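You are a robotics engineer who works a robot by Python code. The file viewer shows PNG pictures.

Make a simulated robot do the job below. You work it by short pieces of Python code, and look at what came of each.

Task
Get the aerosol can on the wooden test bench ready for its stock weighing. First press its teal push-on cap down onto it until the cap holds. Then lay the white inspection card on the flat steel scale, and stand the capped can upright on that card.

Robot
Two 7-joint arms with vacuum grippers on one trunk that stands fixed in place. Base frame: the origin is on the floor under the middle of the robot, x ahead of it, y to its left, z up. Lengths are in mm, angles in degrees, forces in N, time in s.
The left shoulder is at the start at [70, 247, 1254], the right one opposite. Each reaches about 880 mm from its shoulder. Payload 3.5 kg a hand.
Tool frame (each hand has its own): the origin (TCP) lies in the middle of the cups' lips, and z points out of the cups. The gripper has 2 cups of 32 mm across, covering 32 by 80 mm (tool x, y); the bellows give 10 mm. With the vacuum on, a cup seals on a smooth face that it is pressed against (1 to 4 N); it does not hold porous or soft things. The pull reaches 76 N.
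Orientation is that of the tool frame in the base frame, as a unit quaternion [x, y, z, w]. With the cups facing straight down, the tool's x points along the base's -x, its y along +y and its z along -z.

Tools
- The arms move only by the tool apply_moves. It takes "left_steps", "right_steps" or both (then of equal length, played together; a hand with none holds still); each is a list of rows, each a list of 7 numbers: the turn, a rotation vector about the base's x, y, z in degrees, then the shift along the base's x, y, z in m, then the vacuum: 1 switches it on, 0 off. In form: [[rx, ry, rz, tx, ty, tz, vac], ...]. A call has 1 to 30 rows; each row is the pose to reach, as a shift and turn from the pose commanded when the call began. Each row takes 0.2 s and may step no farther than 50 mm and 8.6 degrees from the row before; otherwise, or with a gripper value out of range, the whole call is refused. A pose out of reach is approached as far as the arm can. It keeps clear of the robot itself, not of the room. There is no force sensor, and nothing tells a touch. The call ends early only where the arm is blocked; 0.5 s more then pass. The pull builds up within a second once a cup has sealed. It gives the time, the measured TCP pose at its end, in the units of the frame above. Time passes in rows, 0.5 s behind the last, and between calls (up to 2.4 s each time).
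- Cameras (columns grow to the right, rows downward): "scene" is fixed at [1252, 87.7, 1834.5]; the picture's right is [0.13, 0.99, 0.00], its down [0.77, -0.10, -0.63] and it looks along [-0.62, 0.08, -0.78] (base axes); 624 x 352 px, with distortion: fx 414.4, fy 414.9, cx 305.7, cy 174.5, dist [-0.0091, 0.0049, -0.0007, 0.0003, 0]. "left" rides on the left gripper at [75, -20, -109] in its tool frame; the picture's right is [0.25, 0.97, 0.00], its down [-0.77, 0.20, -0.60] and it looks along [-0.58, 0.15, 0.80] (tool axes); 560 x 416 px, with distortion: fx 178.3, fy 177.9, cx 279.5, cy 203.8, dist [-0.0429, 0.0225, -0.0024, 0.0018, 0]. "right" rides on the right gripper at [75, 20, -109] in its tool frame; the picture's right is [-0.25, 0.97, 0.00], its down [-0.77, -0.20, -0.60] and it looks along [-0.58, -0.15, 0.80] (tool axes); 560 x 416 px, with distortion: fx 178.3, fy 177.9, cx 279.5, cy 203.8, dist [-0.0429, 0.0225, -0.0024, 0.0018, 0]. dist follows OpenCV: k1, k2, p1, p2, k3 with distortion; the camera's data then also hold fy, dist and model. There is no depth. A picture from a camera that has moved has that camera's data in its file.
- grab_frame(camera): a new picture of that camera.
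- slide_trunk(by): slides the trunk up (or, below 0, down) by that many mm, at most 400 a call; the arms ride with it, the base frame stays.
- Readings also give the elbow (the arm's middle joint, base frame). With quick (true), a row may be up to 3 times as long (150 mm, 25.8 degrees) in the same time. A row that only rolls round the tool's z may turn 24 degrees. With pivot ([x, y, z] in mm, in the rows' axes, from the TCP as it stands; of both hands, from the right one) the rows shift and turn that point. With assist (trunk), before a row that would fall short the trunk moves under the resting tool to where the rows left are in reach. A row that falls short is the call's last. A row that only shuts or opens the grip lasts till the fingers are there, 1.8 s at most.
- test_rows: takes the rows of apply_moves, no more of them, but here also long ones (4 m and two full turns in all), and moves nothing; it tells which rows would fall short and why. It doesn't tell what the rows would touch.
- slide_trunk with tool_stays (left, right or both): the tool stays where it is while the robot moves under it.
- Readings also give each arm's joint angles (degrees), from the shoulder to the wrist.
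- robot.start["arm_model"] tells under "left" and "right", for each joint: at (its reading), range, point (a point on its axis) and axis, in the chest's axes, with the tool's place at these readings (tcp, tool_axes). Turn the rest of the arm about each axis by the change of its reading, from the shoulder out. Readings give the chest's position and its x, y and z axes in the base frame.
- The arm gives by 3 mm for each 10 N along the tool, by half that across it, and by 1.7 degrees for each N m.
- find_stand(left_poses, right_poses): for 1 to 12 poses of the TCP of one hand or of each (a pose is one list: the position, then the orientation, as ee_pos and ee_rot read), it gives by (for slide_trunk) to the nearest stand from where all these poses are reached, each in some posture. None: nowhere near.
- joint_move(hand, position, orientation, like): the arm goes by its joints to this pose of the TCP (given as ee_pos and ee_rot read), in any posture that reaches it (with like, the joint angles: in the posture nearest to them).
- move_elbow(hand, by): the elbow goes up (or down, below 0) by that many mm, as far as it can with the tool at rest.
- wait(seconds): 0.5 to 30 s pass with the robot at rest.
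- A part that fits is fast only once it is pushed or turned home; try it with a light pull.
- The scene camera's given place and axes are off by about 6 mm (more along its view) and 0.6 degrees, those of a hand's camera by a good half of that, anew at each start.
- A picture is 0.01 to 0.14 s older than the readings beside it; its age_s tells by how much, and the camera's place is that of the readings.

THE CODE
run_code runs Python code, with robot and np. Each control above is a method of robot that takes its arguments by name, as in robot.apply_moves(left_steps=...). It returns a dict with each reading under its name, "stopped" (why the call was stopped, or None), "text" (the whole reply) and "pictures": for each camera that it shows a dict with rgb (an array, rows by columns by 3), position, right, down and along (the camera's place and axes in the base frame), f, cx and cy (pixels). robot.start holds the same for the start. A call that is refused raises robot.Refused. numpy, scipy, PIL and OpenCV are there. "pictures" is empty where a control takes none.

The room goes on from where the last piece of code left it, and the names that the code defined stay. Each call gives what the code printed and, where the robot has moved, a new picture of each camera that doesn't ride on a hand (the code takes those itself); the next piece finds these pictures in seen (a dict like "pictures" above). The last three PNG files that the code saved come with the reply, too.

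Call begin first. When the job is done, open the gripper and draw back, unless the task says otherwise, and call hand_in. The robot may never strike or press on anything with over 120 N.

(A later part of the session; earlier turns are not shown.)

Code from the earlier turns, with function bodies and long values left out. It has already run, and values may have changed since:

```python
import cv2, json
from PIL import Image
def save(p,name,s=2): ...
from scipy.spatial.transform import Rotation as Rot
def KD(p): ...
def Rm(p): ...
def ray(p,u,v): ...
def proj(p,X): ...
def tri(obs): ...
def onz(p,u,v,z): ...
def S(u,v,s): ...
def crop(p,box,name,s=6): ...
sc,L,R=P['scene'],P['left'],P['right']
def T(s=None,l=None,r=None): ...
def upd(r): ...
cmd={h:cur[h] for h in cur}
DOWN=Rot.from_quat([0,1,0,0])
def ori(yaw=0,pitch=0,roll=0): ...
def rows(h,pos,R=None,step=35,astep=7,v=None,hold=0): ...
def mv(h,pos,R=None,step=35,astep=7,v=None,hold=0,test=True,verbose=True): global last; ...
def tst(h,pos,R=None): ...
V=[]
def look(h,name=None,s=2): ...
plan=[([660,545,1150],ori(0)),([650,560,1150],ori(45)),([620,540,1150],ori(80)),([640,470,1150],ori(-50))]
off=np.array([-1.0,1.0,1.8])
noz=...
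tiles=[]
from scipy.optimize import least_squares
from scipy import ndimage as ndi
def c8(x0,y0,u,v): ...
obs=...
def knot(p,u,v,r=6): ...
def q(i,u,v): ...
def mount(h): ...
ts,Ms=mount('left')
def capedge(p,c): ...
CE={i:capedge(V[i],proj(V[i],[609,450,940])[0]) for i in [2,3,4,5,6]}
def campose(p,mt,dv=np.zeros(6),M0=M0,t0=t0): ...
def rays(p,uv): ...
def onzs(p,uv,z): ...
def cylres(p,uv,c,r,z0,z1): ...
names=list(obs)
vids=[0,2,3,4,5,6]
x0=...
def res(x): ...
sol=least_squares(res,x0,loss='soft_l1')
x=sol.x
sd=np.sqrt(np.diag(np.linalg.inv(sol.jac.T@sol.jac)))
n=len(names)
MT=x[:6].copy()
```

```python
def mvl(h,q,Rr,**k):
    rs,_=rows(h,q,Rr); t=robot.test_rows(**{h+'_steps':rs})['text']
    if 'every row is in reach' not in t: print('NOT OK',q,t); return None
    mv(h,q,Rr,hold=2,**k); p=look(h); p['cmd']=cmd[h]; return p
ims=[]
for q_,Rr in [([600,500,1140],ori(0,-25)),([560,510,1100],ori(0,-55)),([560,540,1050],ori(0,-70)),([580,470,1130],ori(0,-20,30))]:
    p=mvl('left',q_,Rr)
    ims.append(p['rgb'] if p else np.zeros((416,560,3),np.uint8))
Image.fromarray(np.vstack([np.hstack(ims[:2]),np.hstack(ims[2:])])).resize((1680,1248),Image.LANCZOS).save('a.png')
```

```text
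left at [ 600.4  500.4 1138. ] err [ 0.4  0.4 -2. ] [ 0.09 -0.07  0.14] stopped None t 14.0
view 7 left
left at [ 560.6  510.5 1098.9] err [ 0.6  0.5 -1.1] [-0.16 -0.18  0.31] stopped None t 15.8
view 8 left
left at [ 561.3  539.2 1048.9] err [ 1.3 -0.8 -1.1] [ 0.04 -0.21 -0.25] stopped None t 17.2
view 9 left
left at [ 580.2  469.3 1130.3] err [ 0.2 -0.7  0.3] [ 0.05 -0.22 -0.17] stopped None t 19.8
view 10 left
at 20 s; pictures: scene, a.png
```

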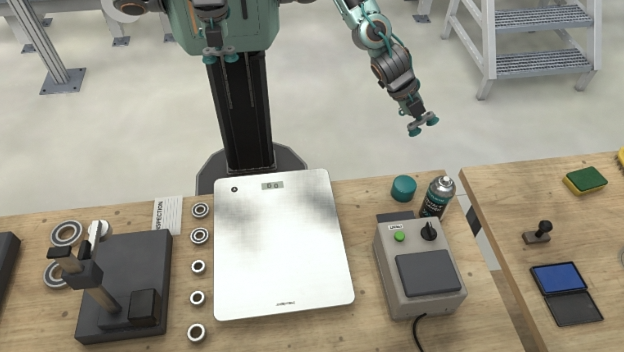

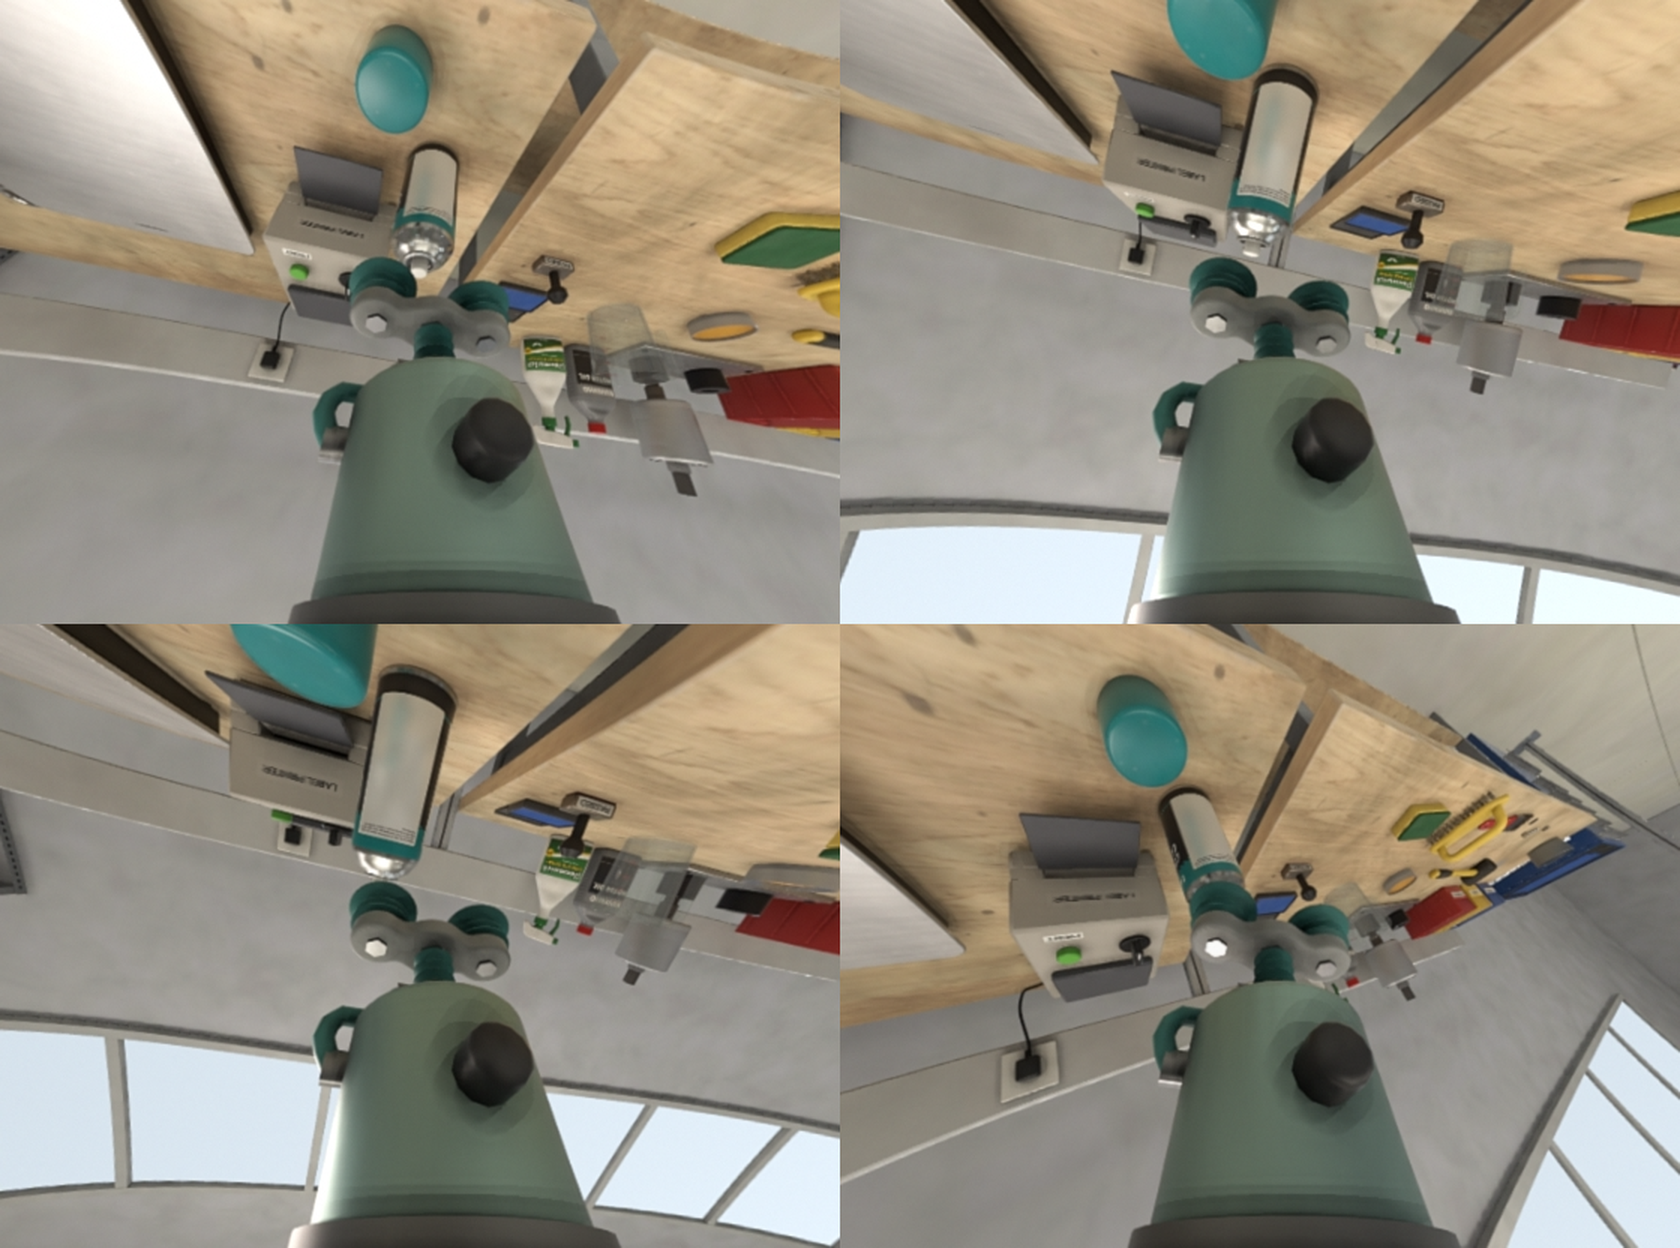

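```python
sc2=seen['scene']
a=np.hstack([sc['rgb'][140:250,370:490],sc2['rgb'][140:250,370:490]])
Image.fromarray(a).resize((240*7,110*7),Image.BICUBIC).save('a.png')
def circ(c,r,z,n=60):
    a=np.linspace(0,2*np.pi,n); return np.c_[c[0]+r*np.cos(a),c[1]+r*np.sin(a),np.full(n,z)]
def draw(p,curves,s=3,box=None):
    im=cv2.resize(p['rgb'],None,fx=s,fy=s,interpolation=cv2.INTER_CUBIC).copy()
    for X,col in curves:
        uv=(proj(p,X)+.5)*s-.5
        if len(uv)==1: cv2.circle(im,tuple(int(round(a)) for a in uv[0]),2,col,-1)
        else: cv2.polylines(im,[np.round(uv*16).astype(np.int32)],False,col,1,cv2.LINE_AA,4)
    if box: im=im[box[1]*s:box[3]*s,box[0]*s:box[2]*s]
    return im
t=[]
for i in [7,8,9,10]:
    C=campose(V[i],MT); c=[647.5,551.5]
    t.append(draw(C,[(circ(c,32,898),(255,0,0)),(circ(c,32,1020),(255,0,0)),(circ(c,7,1057),(255,0,0)),(circ([610.6,450],32,939),(255,255,0)),(circ([610.6,450],32,898),(255,255,0))],3,(140,0,420,220)))
Image.fromarray(np.vstack([np.hstack(t[:2]),np.hstack(t[2:])])).save('b.png')
print(last['text'])
```

```text
time: 19.8
left_ee_pos: [580.2, 469.3, 1130.3]
left_ee_rot: [-0.044, 0.951, 0.255, 0.17]
left_joint angles: [139.2, -6.3, -25.6, 104.7, 4.6, -13.4, -8.3]
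left_elbow: [325.3, 220.4, 1505.5]
right_ee_pos: [458.2, 3.8, 1284.3]
right_ee_rot: [-0.001, 1.0, 0.0, 0.0]
right_joint angles: [147.6, 0.2, 62.5, 89.1, 64.2, -58.0, -2.0]
right_elbow: [271.9, -220.6, 1550.6]
left joints allow a turn about the tool's z of: [120.0, -200.0]
trunk travel left (down, up): [-750.0, 90.0]
chest position: [1.4, 0.3, 1253.7]
chest axes: [[1.0, 0.0, -0.0003], [0.0, 1.0, 0.0001], [0.0003, -0.0001, 1.0]]
at 20 s; pictures: a.png, b.png
```

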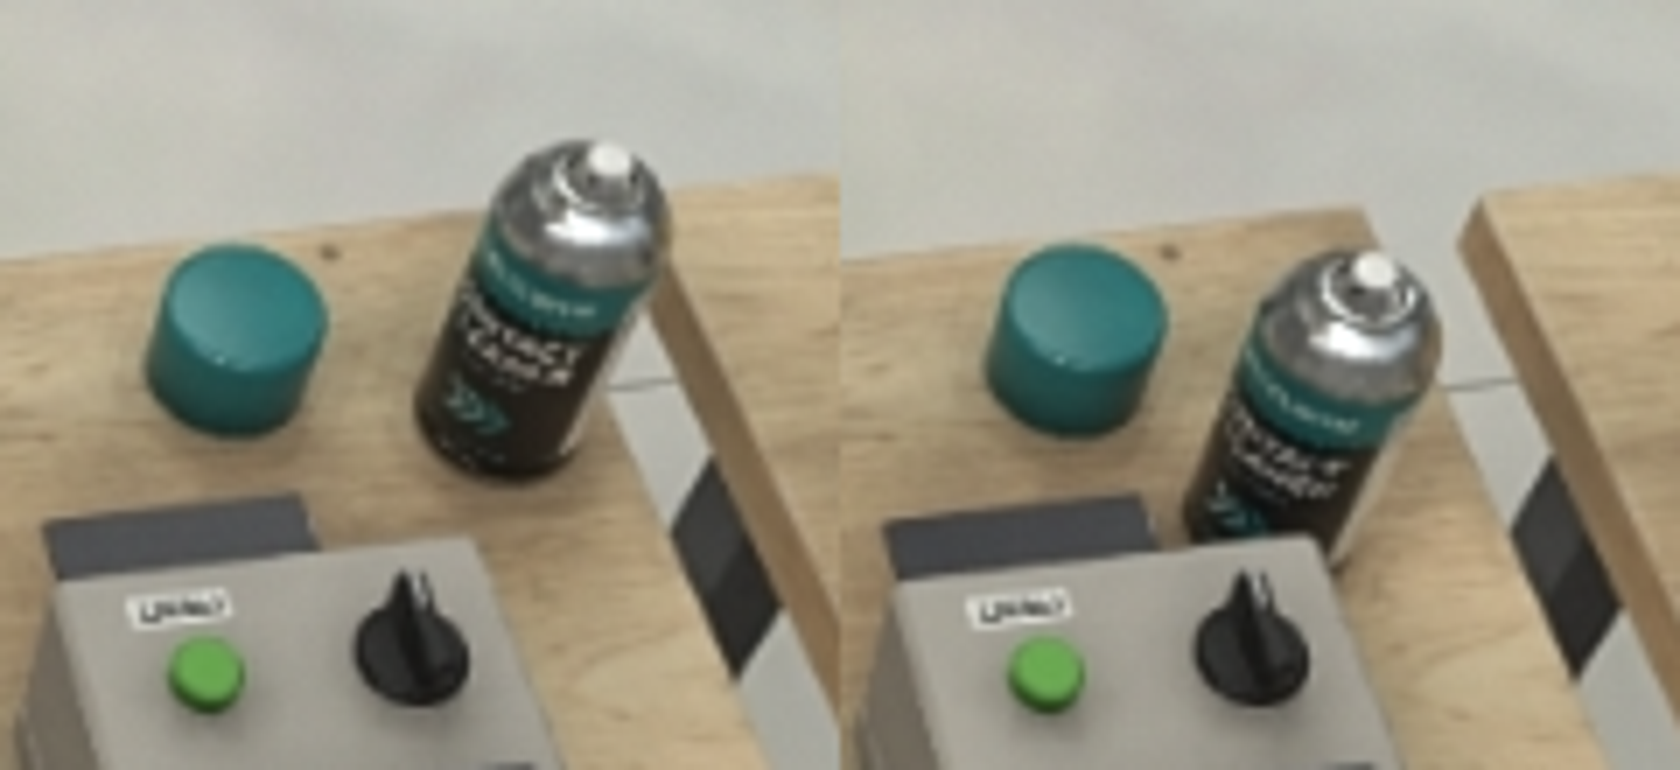

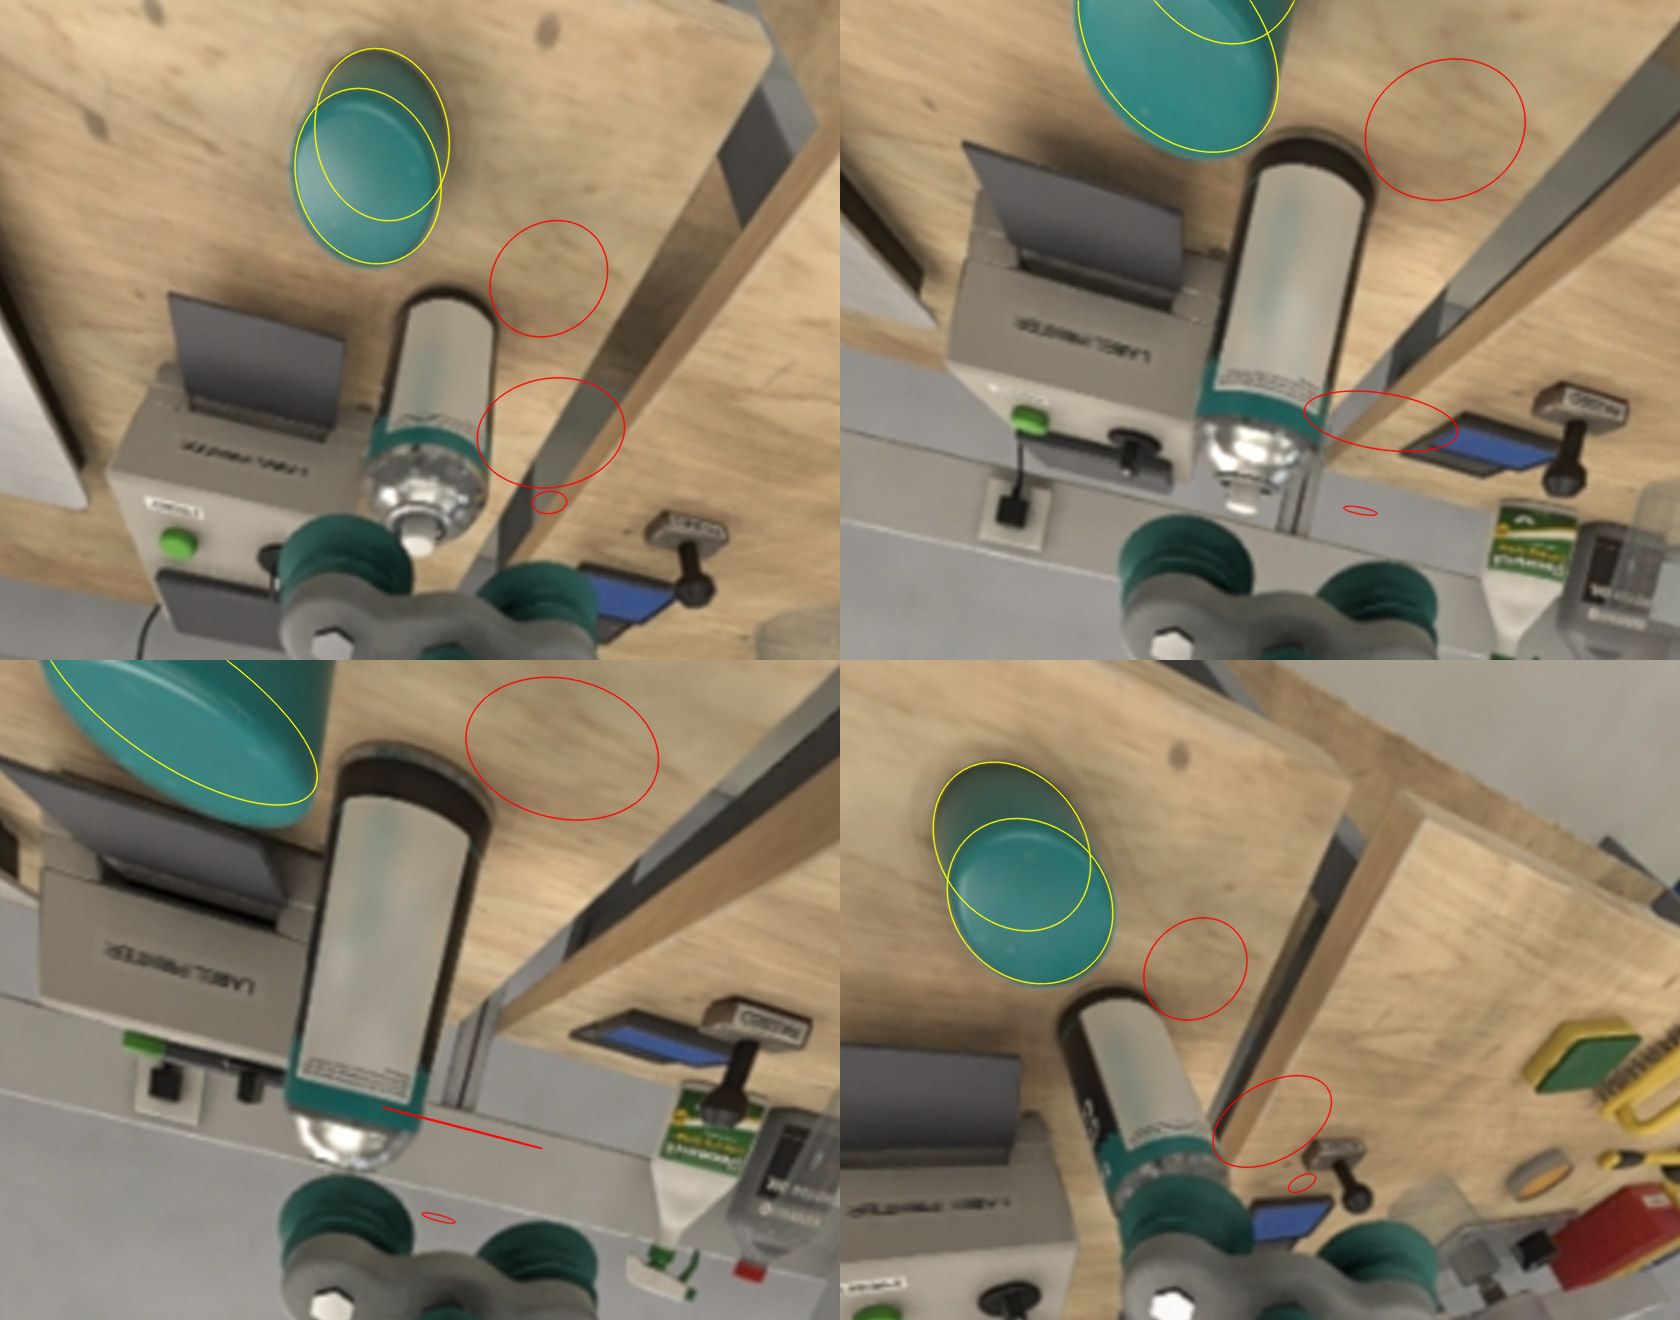

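```python
ims=[]
for q_,Rr in [([640,490,1160],ori(0,0)),([700,510,1150],ori(0,0)),([690,520,1150],ori(55,0)),([700,480,1150],ori(-55,0))]:
    p=mvl('left',q_,Rr)
    ims.append(p['rgb'] if p else np.zeros((416,560,3),np.uint8))
Image.fromarray(np.vstack([np.hstack(ims[:2]),np.hstack(ims[2:])])).resize((1680,1248),Image.LANCZOS).save('a.png')
```

```text
left at [ 640.6  489.9 1160.7] err [ 0.6 -0.1  0.7] [-0.11 -0.11  0.34] stopped None t 21.8
view 11 left
left at [ 700.   509.1 1152.8] err [ 0.  -0.9  2.8] [-0.11 -0.23  0.34] stopped None t 23.8
view 12 left
left at [ 690.3  519.  1150.4] err [ 0.3 -1.   0.4] [-0.15  0.05 -0.23] stopped None t 26.2
view 13 left
left at [ 699.7  479.  1150.8] err [-0.3 -1.   0.8] [ 0.05  0.1  -0.18] stopped None t 30.3
view 14 left
at 30 s; pictures: scene, a.png
```

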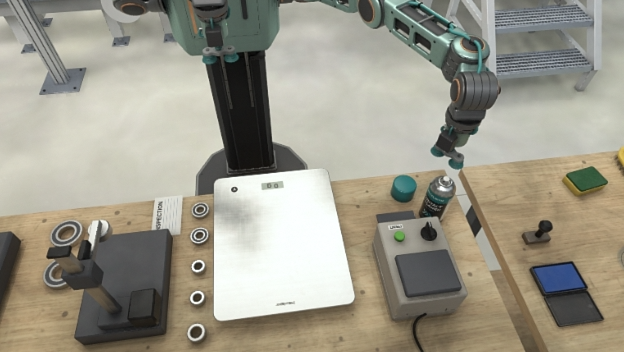

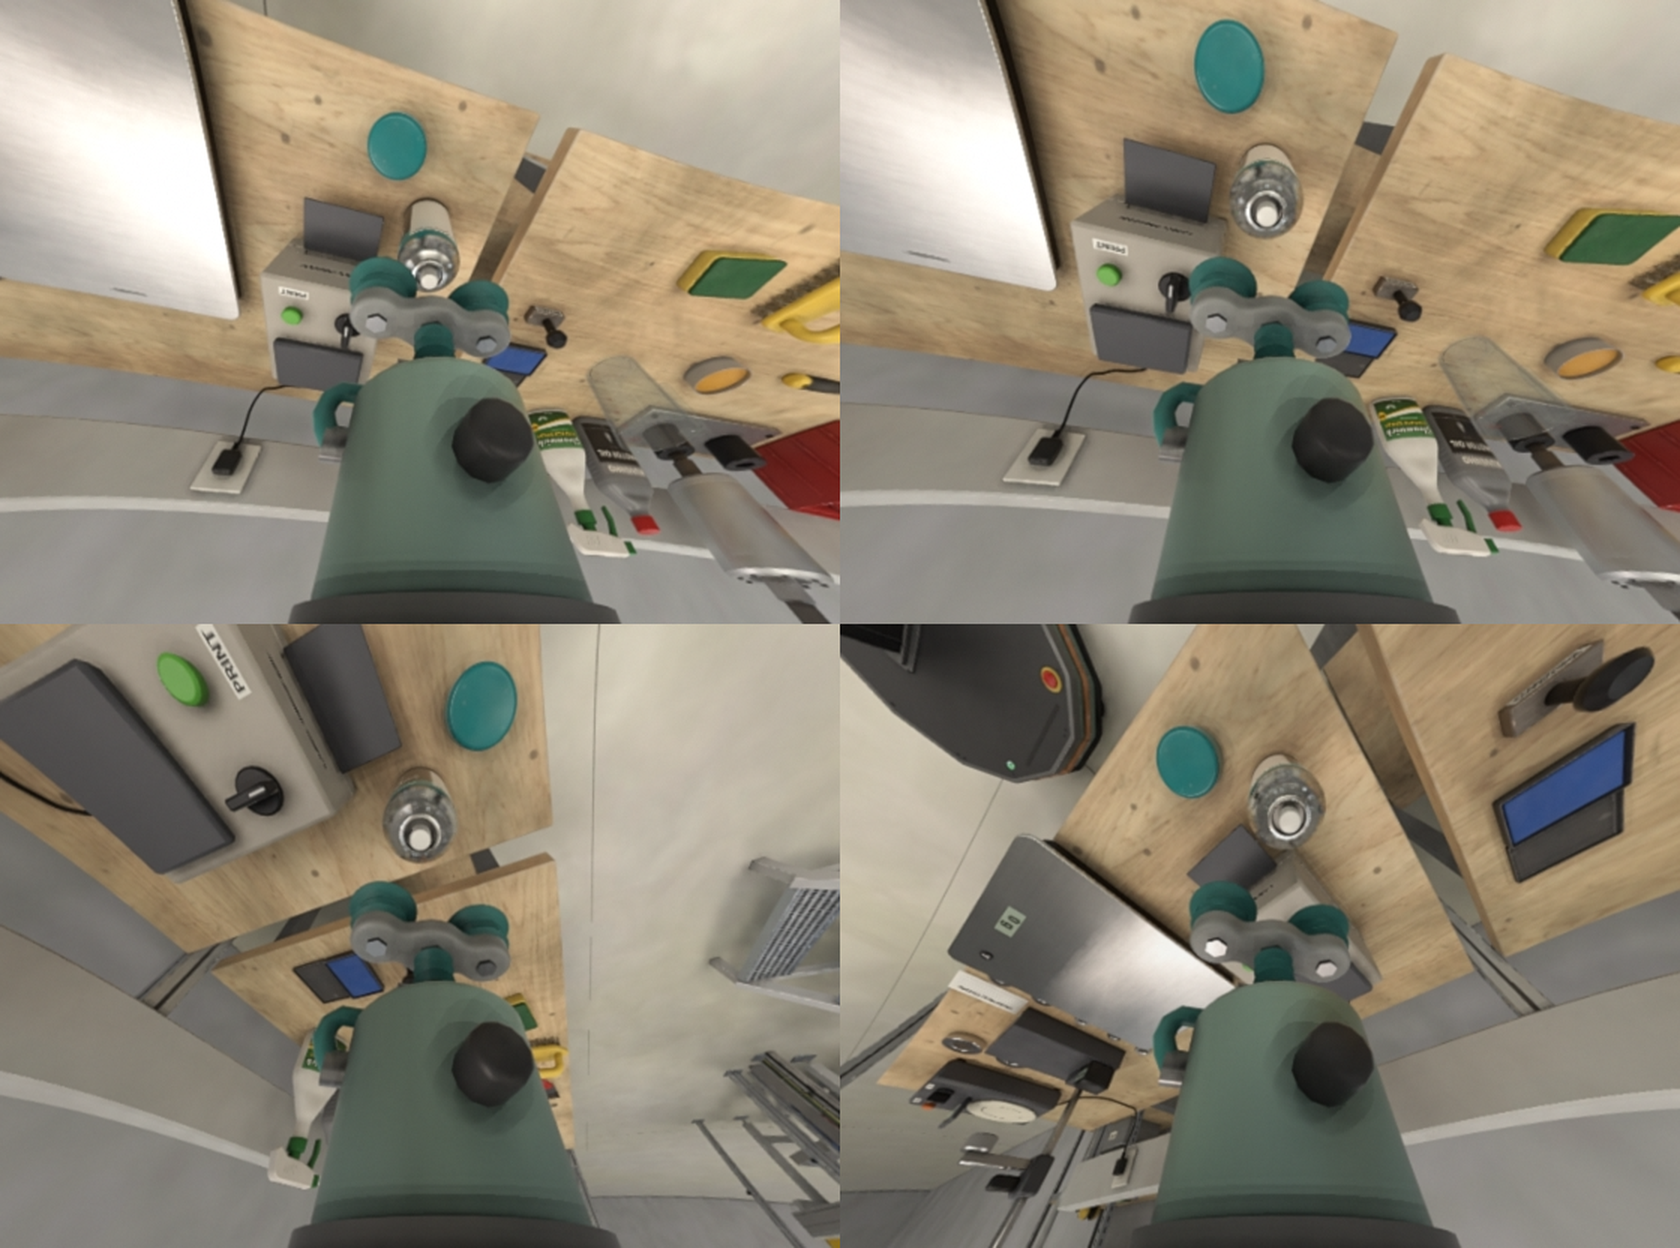

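```python
def tl(i,k,u,v):
    ox,oy=[(0,0),(840,0),(0,624),(840,624)][k]; return ((u-ox)/1.5,(v-oy)/1.5)
nz={7:tl(7,0,420,270),8:tl(8,1,1251,254),11:tl(11,0,429,279),12:tl(12,1,1267,213),13:tl(13,2,419,837),14:tl(14,3,1289,821)}
tiles=[];org={}
for i in nz:
    u,v=[int(round(a)) for a in nz[i]]
    t=cv2.resize(V[i]['rgb'][v-40:v+24,u-32:u+32],None,fx=8,fy=8,interpolation=cv2.INTER_CUBIC); tiles.append(t); org[i]=(u-32,v-40)
print(org)
Image.fromarray(np.vstack([np.hstack(tiles[:3]),np.hstack(tiles[3:])])).save('a.png')
print(tri([(campose(V[i],MT),*nz[i]) for i in nz]))
```

```text
{7: (248, 140), 8: (242, 129), 11: (254, 146), 12: (253, 102), 13: (247, 102), 14: (267, 91)}
(array([ 690.3,  506.8, 1060.2]), [0.6, 1.0, 1.4, 1.8, 1.3, 1.6])
at 30 s; pictures: a.png
```

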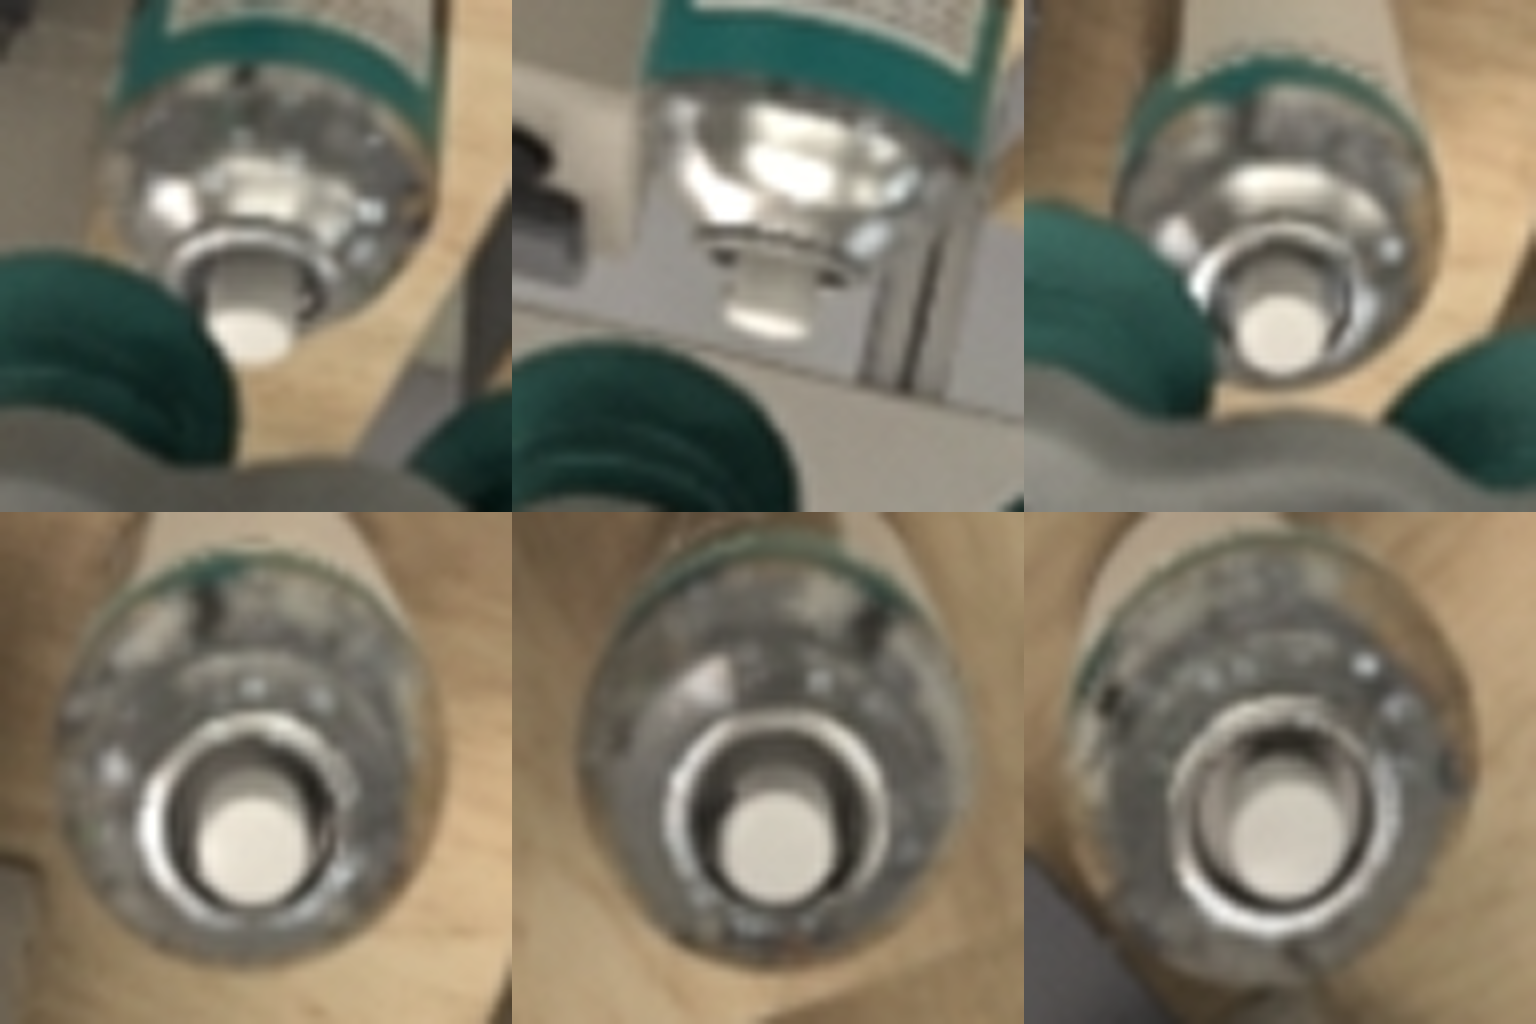

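```python
obs['noz2']={7:c8(*org[7],250,336),8:c8(*org[8],766-512,321),11:c8(*org[11],1280-1024,334),12:c8(*org[12],252,851-512),13:c8(*org[13],777-512,848-512),14:c8(*org[14],1288-1024,840-512)}
Xk={'k1':[556.3,510.6,898.3],'k2':[638.8,316.8,898.3],'k3':[592.5,353.2,898.3],'k4':[872.9,549.4,898.3]}
for i in range(7,15):
    C=campose(V[i],MT)
    for k in Xk:
        u,v=proj(C,Xk[k])[0]
        if (k=='k4' and i not in (13,14)): continue
        if 10<u<550 and 10<v<170 or (k=='k4'):
            uv=knot(V[i],u,v,8 if i in(7,8,9,10) else 6); d=np.array(uv)-[u,v]; print(i,k,d)
            if np.linalg.norm(d)<2.5: obs[k][i]=uv
for i in [7,10,11,12,13,14]: CE[i]=capedge(V[i],proj(campose(V[i],MT),[610,450,935])[0])
for i in [7,10]:
    C=campose(V[i],MT); c=proj(C,[610,450,935])[0]; CE[i]=CE[i][CE[i][:,1]>c[1]-5]
names=['noz','noz2','k1','k2','k3','k4']; vids=[0]+list(range(2,15)); vids.remove(9); n=len(names)
x0=np.r_[MT,[647,551,1057,690,507,1057],np.concatenate([Xk[k] for k in names[2:]]),[610,450,32,941],np.zeros(6*len(vids))]
def res(x):
    mt=x[:6]; X=x[6:6+3*n].reshape(-1,3); cp=x[6+3*n:10+3*n]; dv=x[10+3*n:].reshape(-1,6)
    C={i:campose(V[i],mt,dv[j]) for j,i in enumerate(vids)}
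    out=[mt[:3]/4,mt[3:]/0.5,(dv[:,:3]/0.5).ravel(),(dv[:,3:]/0.15).ravel(),(X[2:,2]-X[2:,2].mean())/0.3,[(X[0,2]-X[1,2])/0.2]]
    for k,Xk_ in zip(names,X):
        for i in obs[k]: out.append((proj(C[i],Xk_)[0]-obs[k][i])/0.3)
    for i in CE: out.append(cylres(C[i],CE[i],cp[:2],cp[2],X[2:,2].mean(),cp[3])/1.2)
    return np.concatenate(out)
sol=least_squares(res,x0,loss='soft_l1'); x=sol.x
sd=np.sqrt(np.diag(np.linalg.inv(sol.jac.T@sol.jac)))
print('mount',x[:6],sd[:6])
print(x[6:6+3*n].reshape(-1,3),sd[9:12]); print('cap',x[6+3*n:10+3*n],sd[6+3*n:10+3*n]); print(x[10+3*n:].reshape(-1,6)); print(sol.cost,len(sol.fun))
MT=x[:6].copy(); CAN=x[9:12].copy(); CAP=x[6+3*n:10+3*n].copy(); ZB=x[6:6+3*n].reshape(-1,3)[2:,2].mean()
t=[]
for i in [7,8,9,12]:
    C=campose(V[i],MT); c=CAN
    t.append(draw(C,[(circ(c,32,ZB),(255,0,0)),(circ(c,32,1020),(255,0,0)),(circ(c,7,c[2]),(255,0,0)),(circ(CAP,CAP[2],CAP[3]),(255,255,0)),(circ(CAP,CAP[2],ZB),(255,255,0)),(circ([0,24],16,0)@cmd['left'][1].as_matrix()*0+V[i]['cmd'][1].apply(circ([0,24],16,0))+V[i]['cmd'][0],(255,0,255)),(V[i]['cmd'][1].apply(circ([0,-24],16,0))+V[i]['cmd'][0],(255,0,255))],4,(170,0,370,220)))
Image.fromarray(np.hstack(t[:2])).save('a.png');Image.fromarray(np.hstack(t[2:])).save('b.png')
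```

```text
7 k2 [-1.9   0.95]
10 k1 [ 0.36 -0.14]
10 k2 [0.31 0.6 ]
11 k1 [-0.11 -0.57]
11 k2 [-0.37 -1.04]
11 k3 [-0.21 -1.03]
12 k1 [ 0.17 -0.36]
12 k2 [ 0.62 -1.31]
13 k1 [0.08 0.58]
13 k4 [0.46 0.66]
14 k1 [-0.35  1.4 ]
14 k2 [-0.12  0.58]
14 k3 [-0.13  0.71]
14 k4 [-0.39  0.08]
mount [-2.29 -4.51 -1.53  0.18 -0.02 -0.13] [0.67 0.57 1.53 0.1  0.12 0.22]
[[ 646.72  550.73 1060.93]
 [ 691.92  507.03 1060.96]
 [ 556.06  510.37  900.42]
 [ 638.11  317.02  900.54]
 [ 592.01  353.4   900.51]
 [ 871.89  549.06  900.54]] [0.56 0.5  1.06]
cap [610.14 450.14  31.7  942.92] [0.5  0.54 0.18 1.21]
[[ 0.03 -0.05 -0.05 -0.03 -0.01 -0.01]
 [-0.18  0.32  0.15  0.03  0.09 -0.01]
 [ 0.03 -0.47  0.08 -0.06  0.01 -0.01]
 [-0.02 -0.11 -0.18 -0.01 -0.04  0.28]
 [-0.3   0.09  0.19  0.04  0.01 -0.07]
 [-0.03 -0.42 -0.4  -0.06  0.05 -0.08]
 [-0.21  0.32 -0.81  0.31  0.07  0.02]
 [-0.01  0.5   0.09  0.02 -0.02  0.08]
 [ 0.3   0.06 -0.22  0.08 -0.08 -0.08]
 [ 0.26  0.26  0.11 -0.   -0.11  0.14]
 [ 0.52  0.    0.84 -0.11 -0.01  0.18]
 [ 0.14 -1.23 -0.08 -0.04  0.   -0.03]
 [-0.53  0.01  0.26  0.15  0.06 -0.1 ]]
47.929848294155704 649
at 30 s; pictures: a.png, b.png
```

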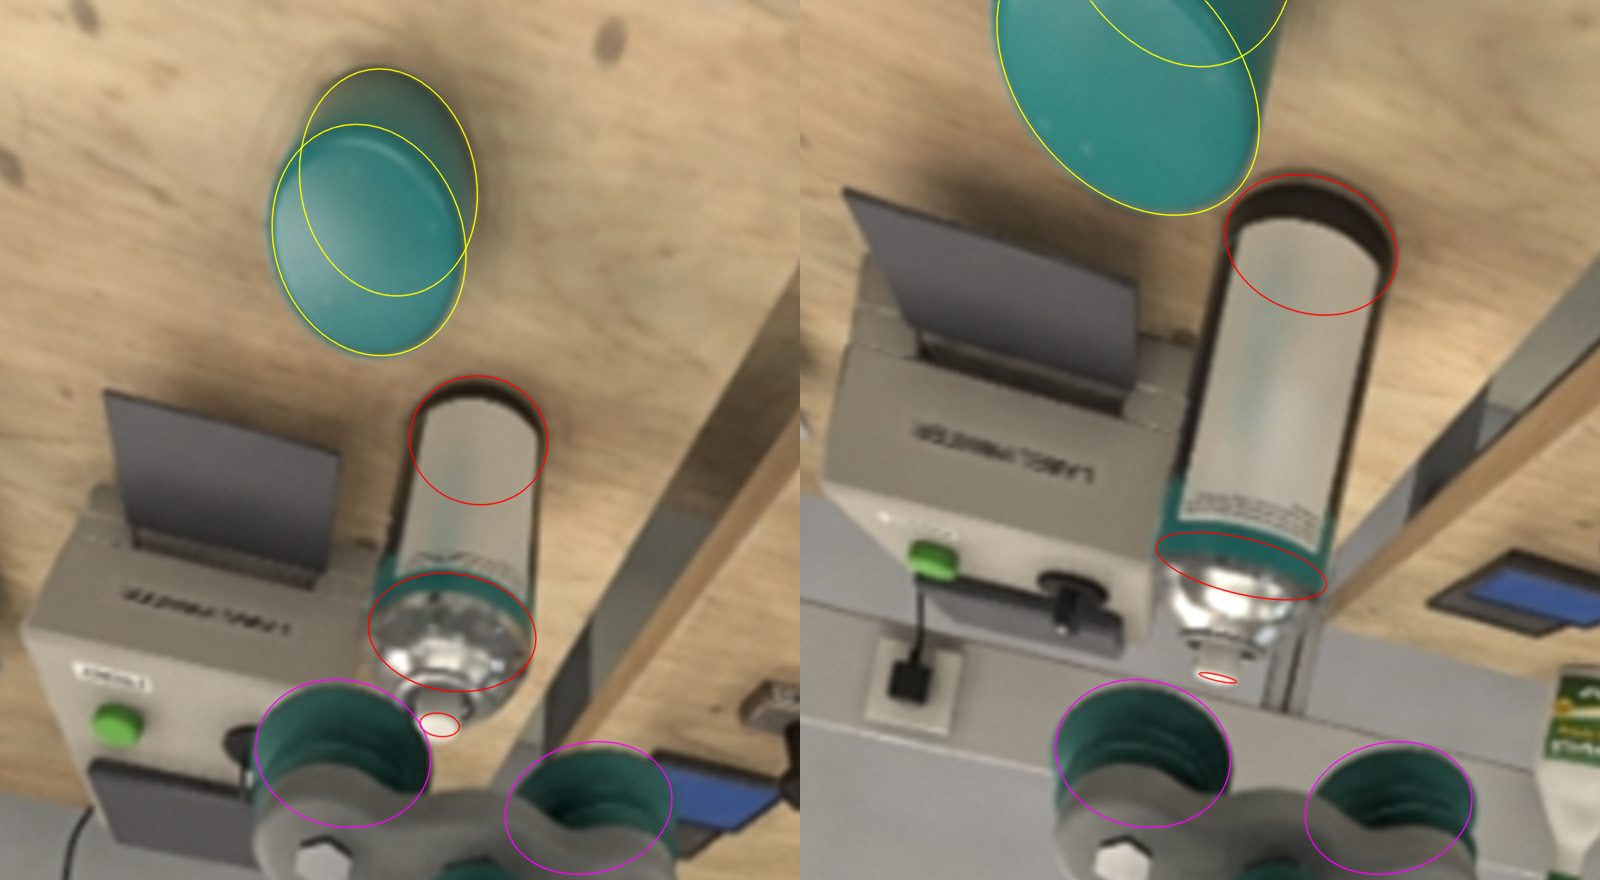

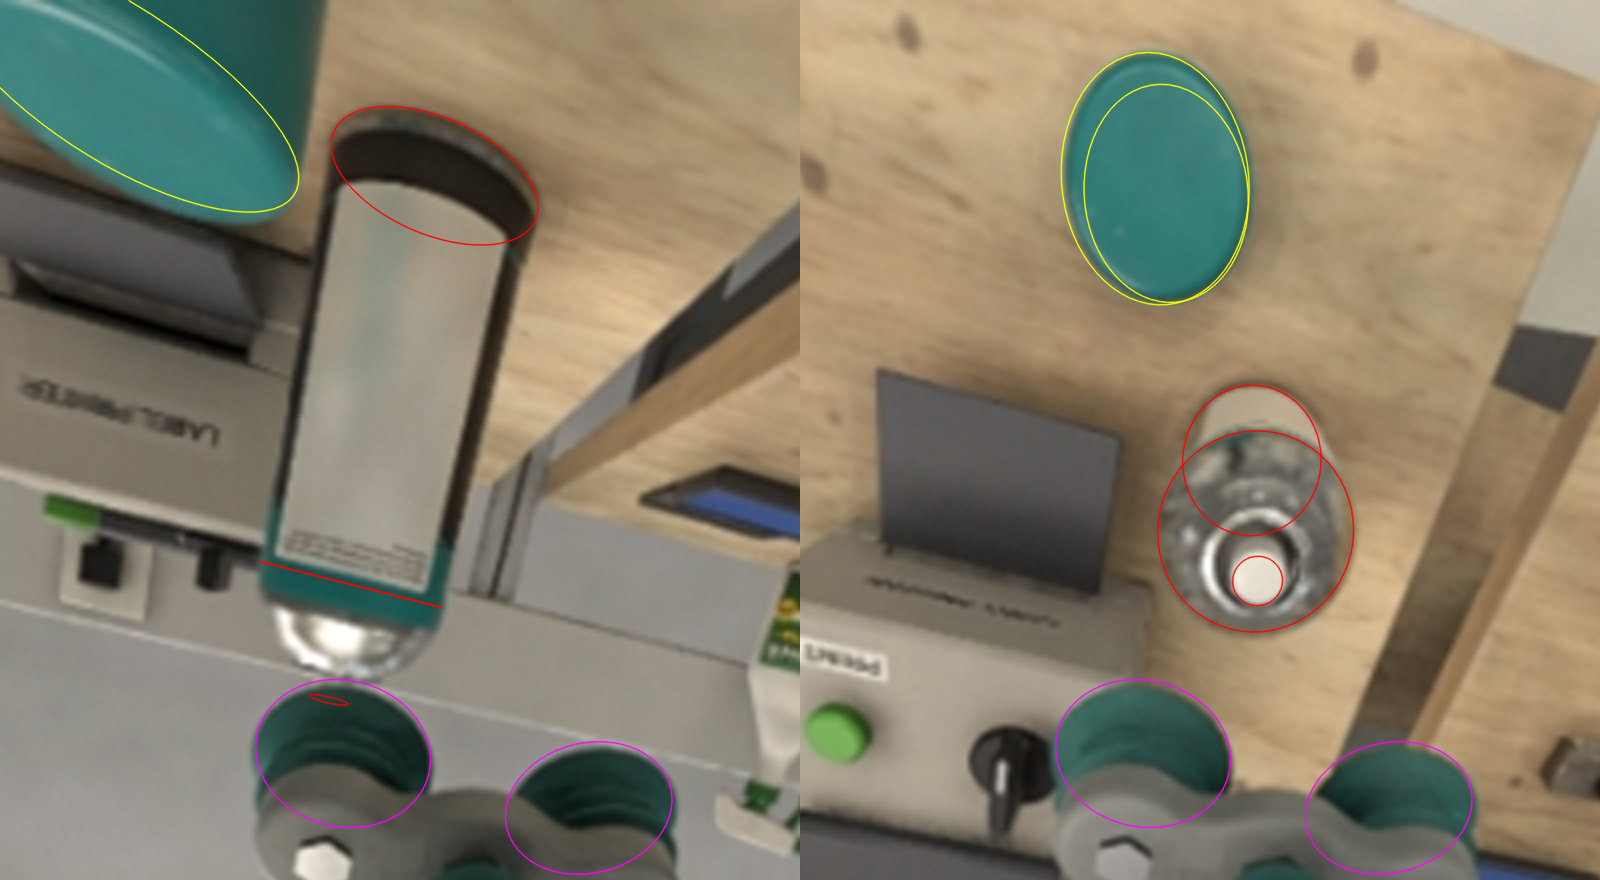

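```python
def Q(Rr): return list(map(float,Rr.as_quat()))
CUP=np.array([0,-24.,0])
def tcp_for(cuppos,Rr,cup=CUP): return np.array(cuppos,float)-Rr.apply(cup)
for yaw in [-60,-30,0,30,60]:
    Rr=ori(yaw)
    ps=[list(map(float,tcp_for(q_,Rr)))+Q(Rr) for q_ in [[610,450,935],[610,450,1130],[692,507,1130],[692,507,1045]]]
    ps2=[list(map(float,tcp_for(q_,Rr)))+Q(Rr) for q_ in [[710,95,1105],[710,95,1160]]]
    print(yaw,robot.find_stand(left_poses=ps)['text'],robot.find_stand(left_poses=ps2)['text'])
```

```text
-60 by: None by: None
-30 by: None by: None
0 by: None by: None
30 by: None by: 0.0
60 by: None by: 0.0
at 30 s; pictures: scene
```

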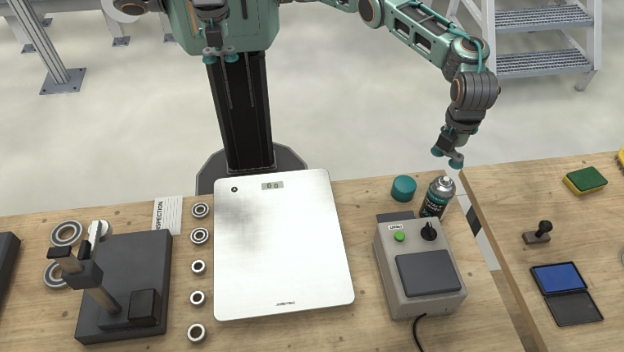

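```python
for cup,yaws in [([0,24,0],[-50,-65,-80,-95]),([0,-24,0],[75,90,110])]:
  for yaw in yaws:
    Rr=ori(yaw)
    ps=[list(map(float,tcp_for(q_,Rr,cup)))+Q(Rr) for q_ in [[610,450,935],[610,450,1130],[692,507,1130],[692,507,1045]]]
    ps2=[list(map(float,tcp_for(q_,Rr,cup)))+Q(Rr) for q_ in [[710,95,1105],[710,95,1160]]]
    print(cup,yaw,robot.find_stand(left_poses=ps)['text'],robot.find_stand(left_poses=ps2)['text'],robot.find_stand(left_poses=ps+ps2)['text'])
```

```text
[0, 24, 0] -50 by: 0.0 by: 0.0 by: 0.0
[0, 24, 0] -65 by: 0.0 by: 0.0 by: 0.0
[0, 24, 0] -80 by: 0.0 by: 0.0 by: 0.0
[0, 24, 0] -95 by: 0.0 by: 0.0 by: 0.0
[0, -24, 0] 75 by: None by: 0.0 by: None
[0, -24, 0] 90 by: 0.0 by: 0.0 by: 0.0
[0, -24, 0] 110 by: 0.0 by: 0.0 by: 0.0
at 30 s; pictures: scene
```

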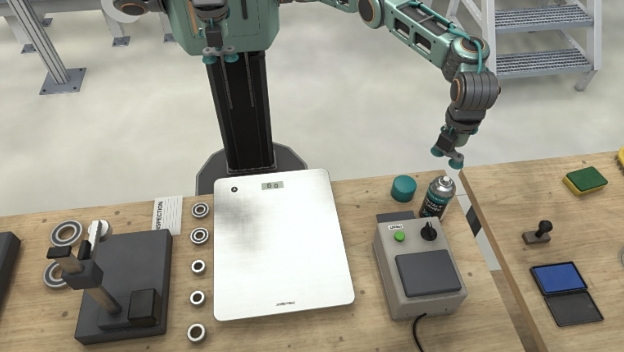

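```python
CUP=np.array([0,24.,0]); RY=ori(-65)
def cupmv(q_,Rr=None,**k):
    Rr=cmd['left'][1] if Rr is None else Rr
    return mv('left',tcp_for(q_,Rr,CUP),Rr,**k)
cupmv([610.1,450.1,1150],RY)
r=robot.slide_trunk(by=-70); upd(r); print(r['text'])
for h in cmd: cmd[h]=(cmd[h][0]+[0,0,-70],cmd[h][1])
tst('left',tcp_for([610.1,450.1,935],RY,CUP),RY)
cupmv([610.1,450.1,975],RY,step=25,hold=2)
p=look('left'); p['cmd']=cmd['left']
def cupc(p,y,z=0,r=16): return p['cmd'][1].apply(circ([0,y],r,z))+p['cmd'][0]
C=campose(p,MT)
Image.fromarray(draw(C,[(circ(CAP,CAP[2],CAP[3]),(255,255,0)),(cupc(p,24),(255,0,255)),(circ(CAN,7,CAN[2]),(255,0,0)),(circ(CAN,32,ZB),(255,0,0))],3)).save('a.png')
```

```text
left at [ 587.8  440.4 1153.2] err [-0.5  0.4  3.2] [ 0.01 -0.41  0.07] stopped None t 31.5
time: 32.9
left_ee_pos: [588.4, 440.6, 1081.3]
left_ee_rot: [0.536, 0.844, 0.001, 0.002]
left_joint angles: [131.4, 2.4, -42.4, 77.9, -49.1, -49.8, -55.7]
left_elbow: [351.3, 281.6, 1403.9]
right_ee_pos: [458.9, 3.3, 1213.3]
right_ee_rot: [-0.001, 1.0, 0.0, 0.0]
right_joint angles: [147.3, 0.4, 62.6, 89.6, 63.8, -57.5, -1.5]
right_elbow: [276.3, -221.0, 1480.3]
trunk travel left (down, up): [-680.0, 160.0]
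chest position: [-0.7, 0.6, 1186.5]
chest axes: [[1.0, 0.0, 0.0], [0.0, 1.0, -0.0001], [0.0, 0.0001, 1.0]]
every row is in reach
left at [586.5 441.7 976.7] err [-1.8  1.7  1.7] [-0.12 -0.19  0.16] stopped None t 34.8
view 15 left
at 35 s; pictures: scene, a.png
```

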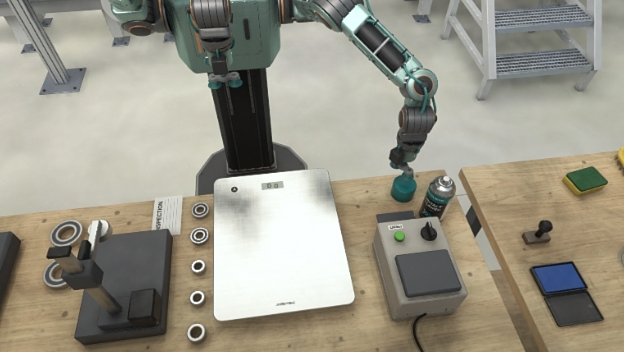

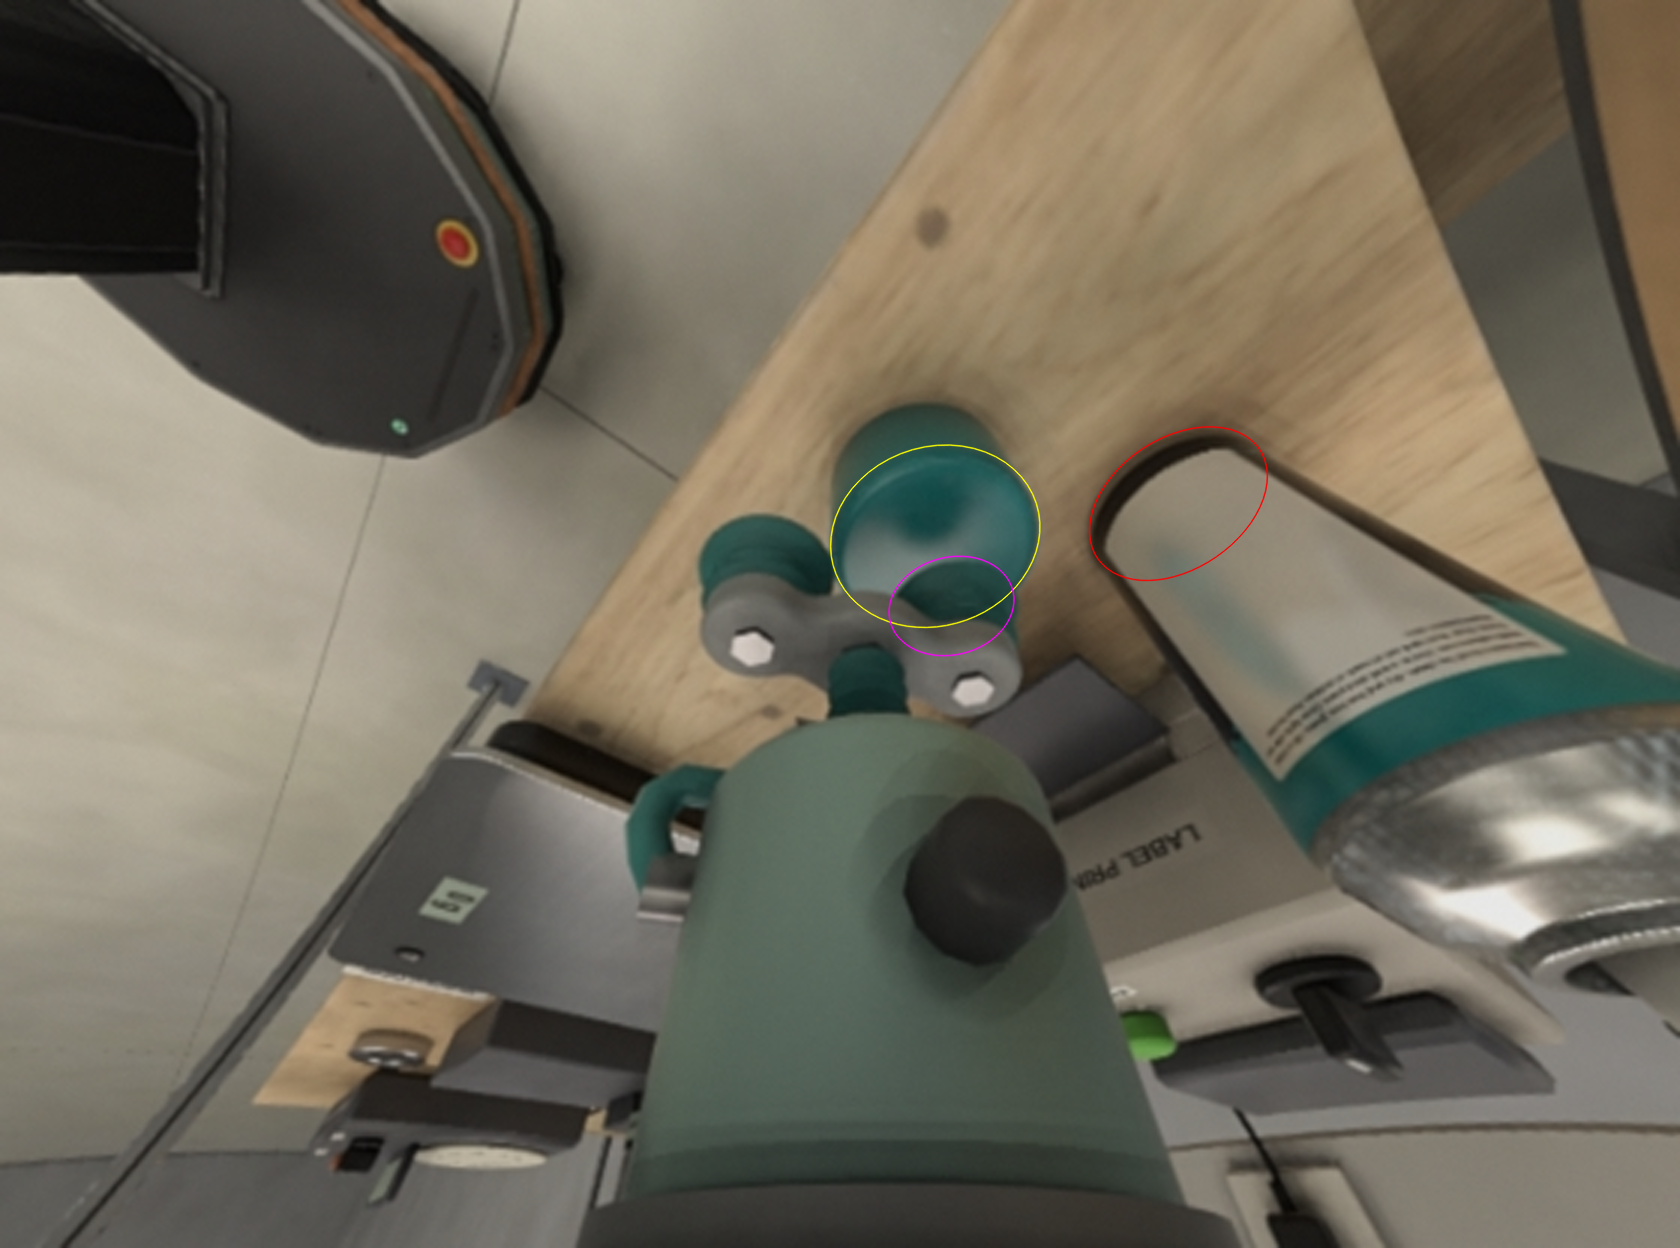

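```python
def lk(h='left'):
    p=look(h); p['cmd']=cmd[h]; return p
cupmv([610.4,449.9,952],step=12)
p0=lk()
cupmv([610.4,449.9,940],step=3,hold=1)
p1=lk()
cupmv([610.4,449.9,940],v=1,hold=5)
p2=lk()
cupmv([610.4,449.9,965],step=5,hold=2)
p3=lk()
box=(220,110,380,250)
t=[draw(campose(p,MT),[(circ(CAP,CAP[2],CAP[3]),(255,255,0)),(cupc(p,24),(255,0,255))],5,box) for p in (p0,p1,p2,p3)]
Image.fromarray(np.vstack([np.hstack(t[:2]),np.hstack(t[2:])])).save('a.png')
print(last['text'])
```

```text
left at [588.7 443.1 952.2] err [0.1 3.3 0.2] [-0.12 -0.19  0.16] stopped None t 35.6
view 16 left
left at [588.2 440.3 941.4] err [-0.4  0.5  1.4] [-0.03 -0.25  0.16] stopped None t 37.1
view 17 left
left at [588.6 440.5 941. ] err [-0.   0.7  1. ] [ 0.4  -1.07  0.16] stopped None t 39.3
view 18 left
left at [588.7 442.  967.5] err [0.1 2.2 2.5] [ 0.17 -0.38  0.16] stopped None t 40.8
view 19 left
time: 40.8
left_ee_pos: [588.7, 442.0, 967.5]
left_ee_rot: [0.536, 0.844, 0.003, 0.002]
left_joint angles: [120.1, 2.1, -41.4, 80.4, -44.4, -36.8, -59.5]
left_elbow: [390.3, 281.2, 1346.6]
right_ee_pos: [459.1, 3.3, 1213.3]
right_ee_rot: [-0.001, 1.0, 0.0, 0.0]
right_joint angles: [147.3, 0.4, 62.6, 89.5, 63.8, -57.5, -1.5]
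right_elbow: [276.3, -221.0, 1480.3]
left joints allow a turn about the tool's z of: [130.0, -300.0]
trunk travel left (down, up): [-680.0, 160.0]
chest position: [-0.6, 0.4, 1186.5]
chest axes: [[1.0, 0.0, -0.0001], [0.0, 1.0, 0.0001], [0.0001, -0.0001, 1.0]]
at 41 s; pictures: scene, a.png
```

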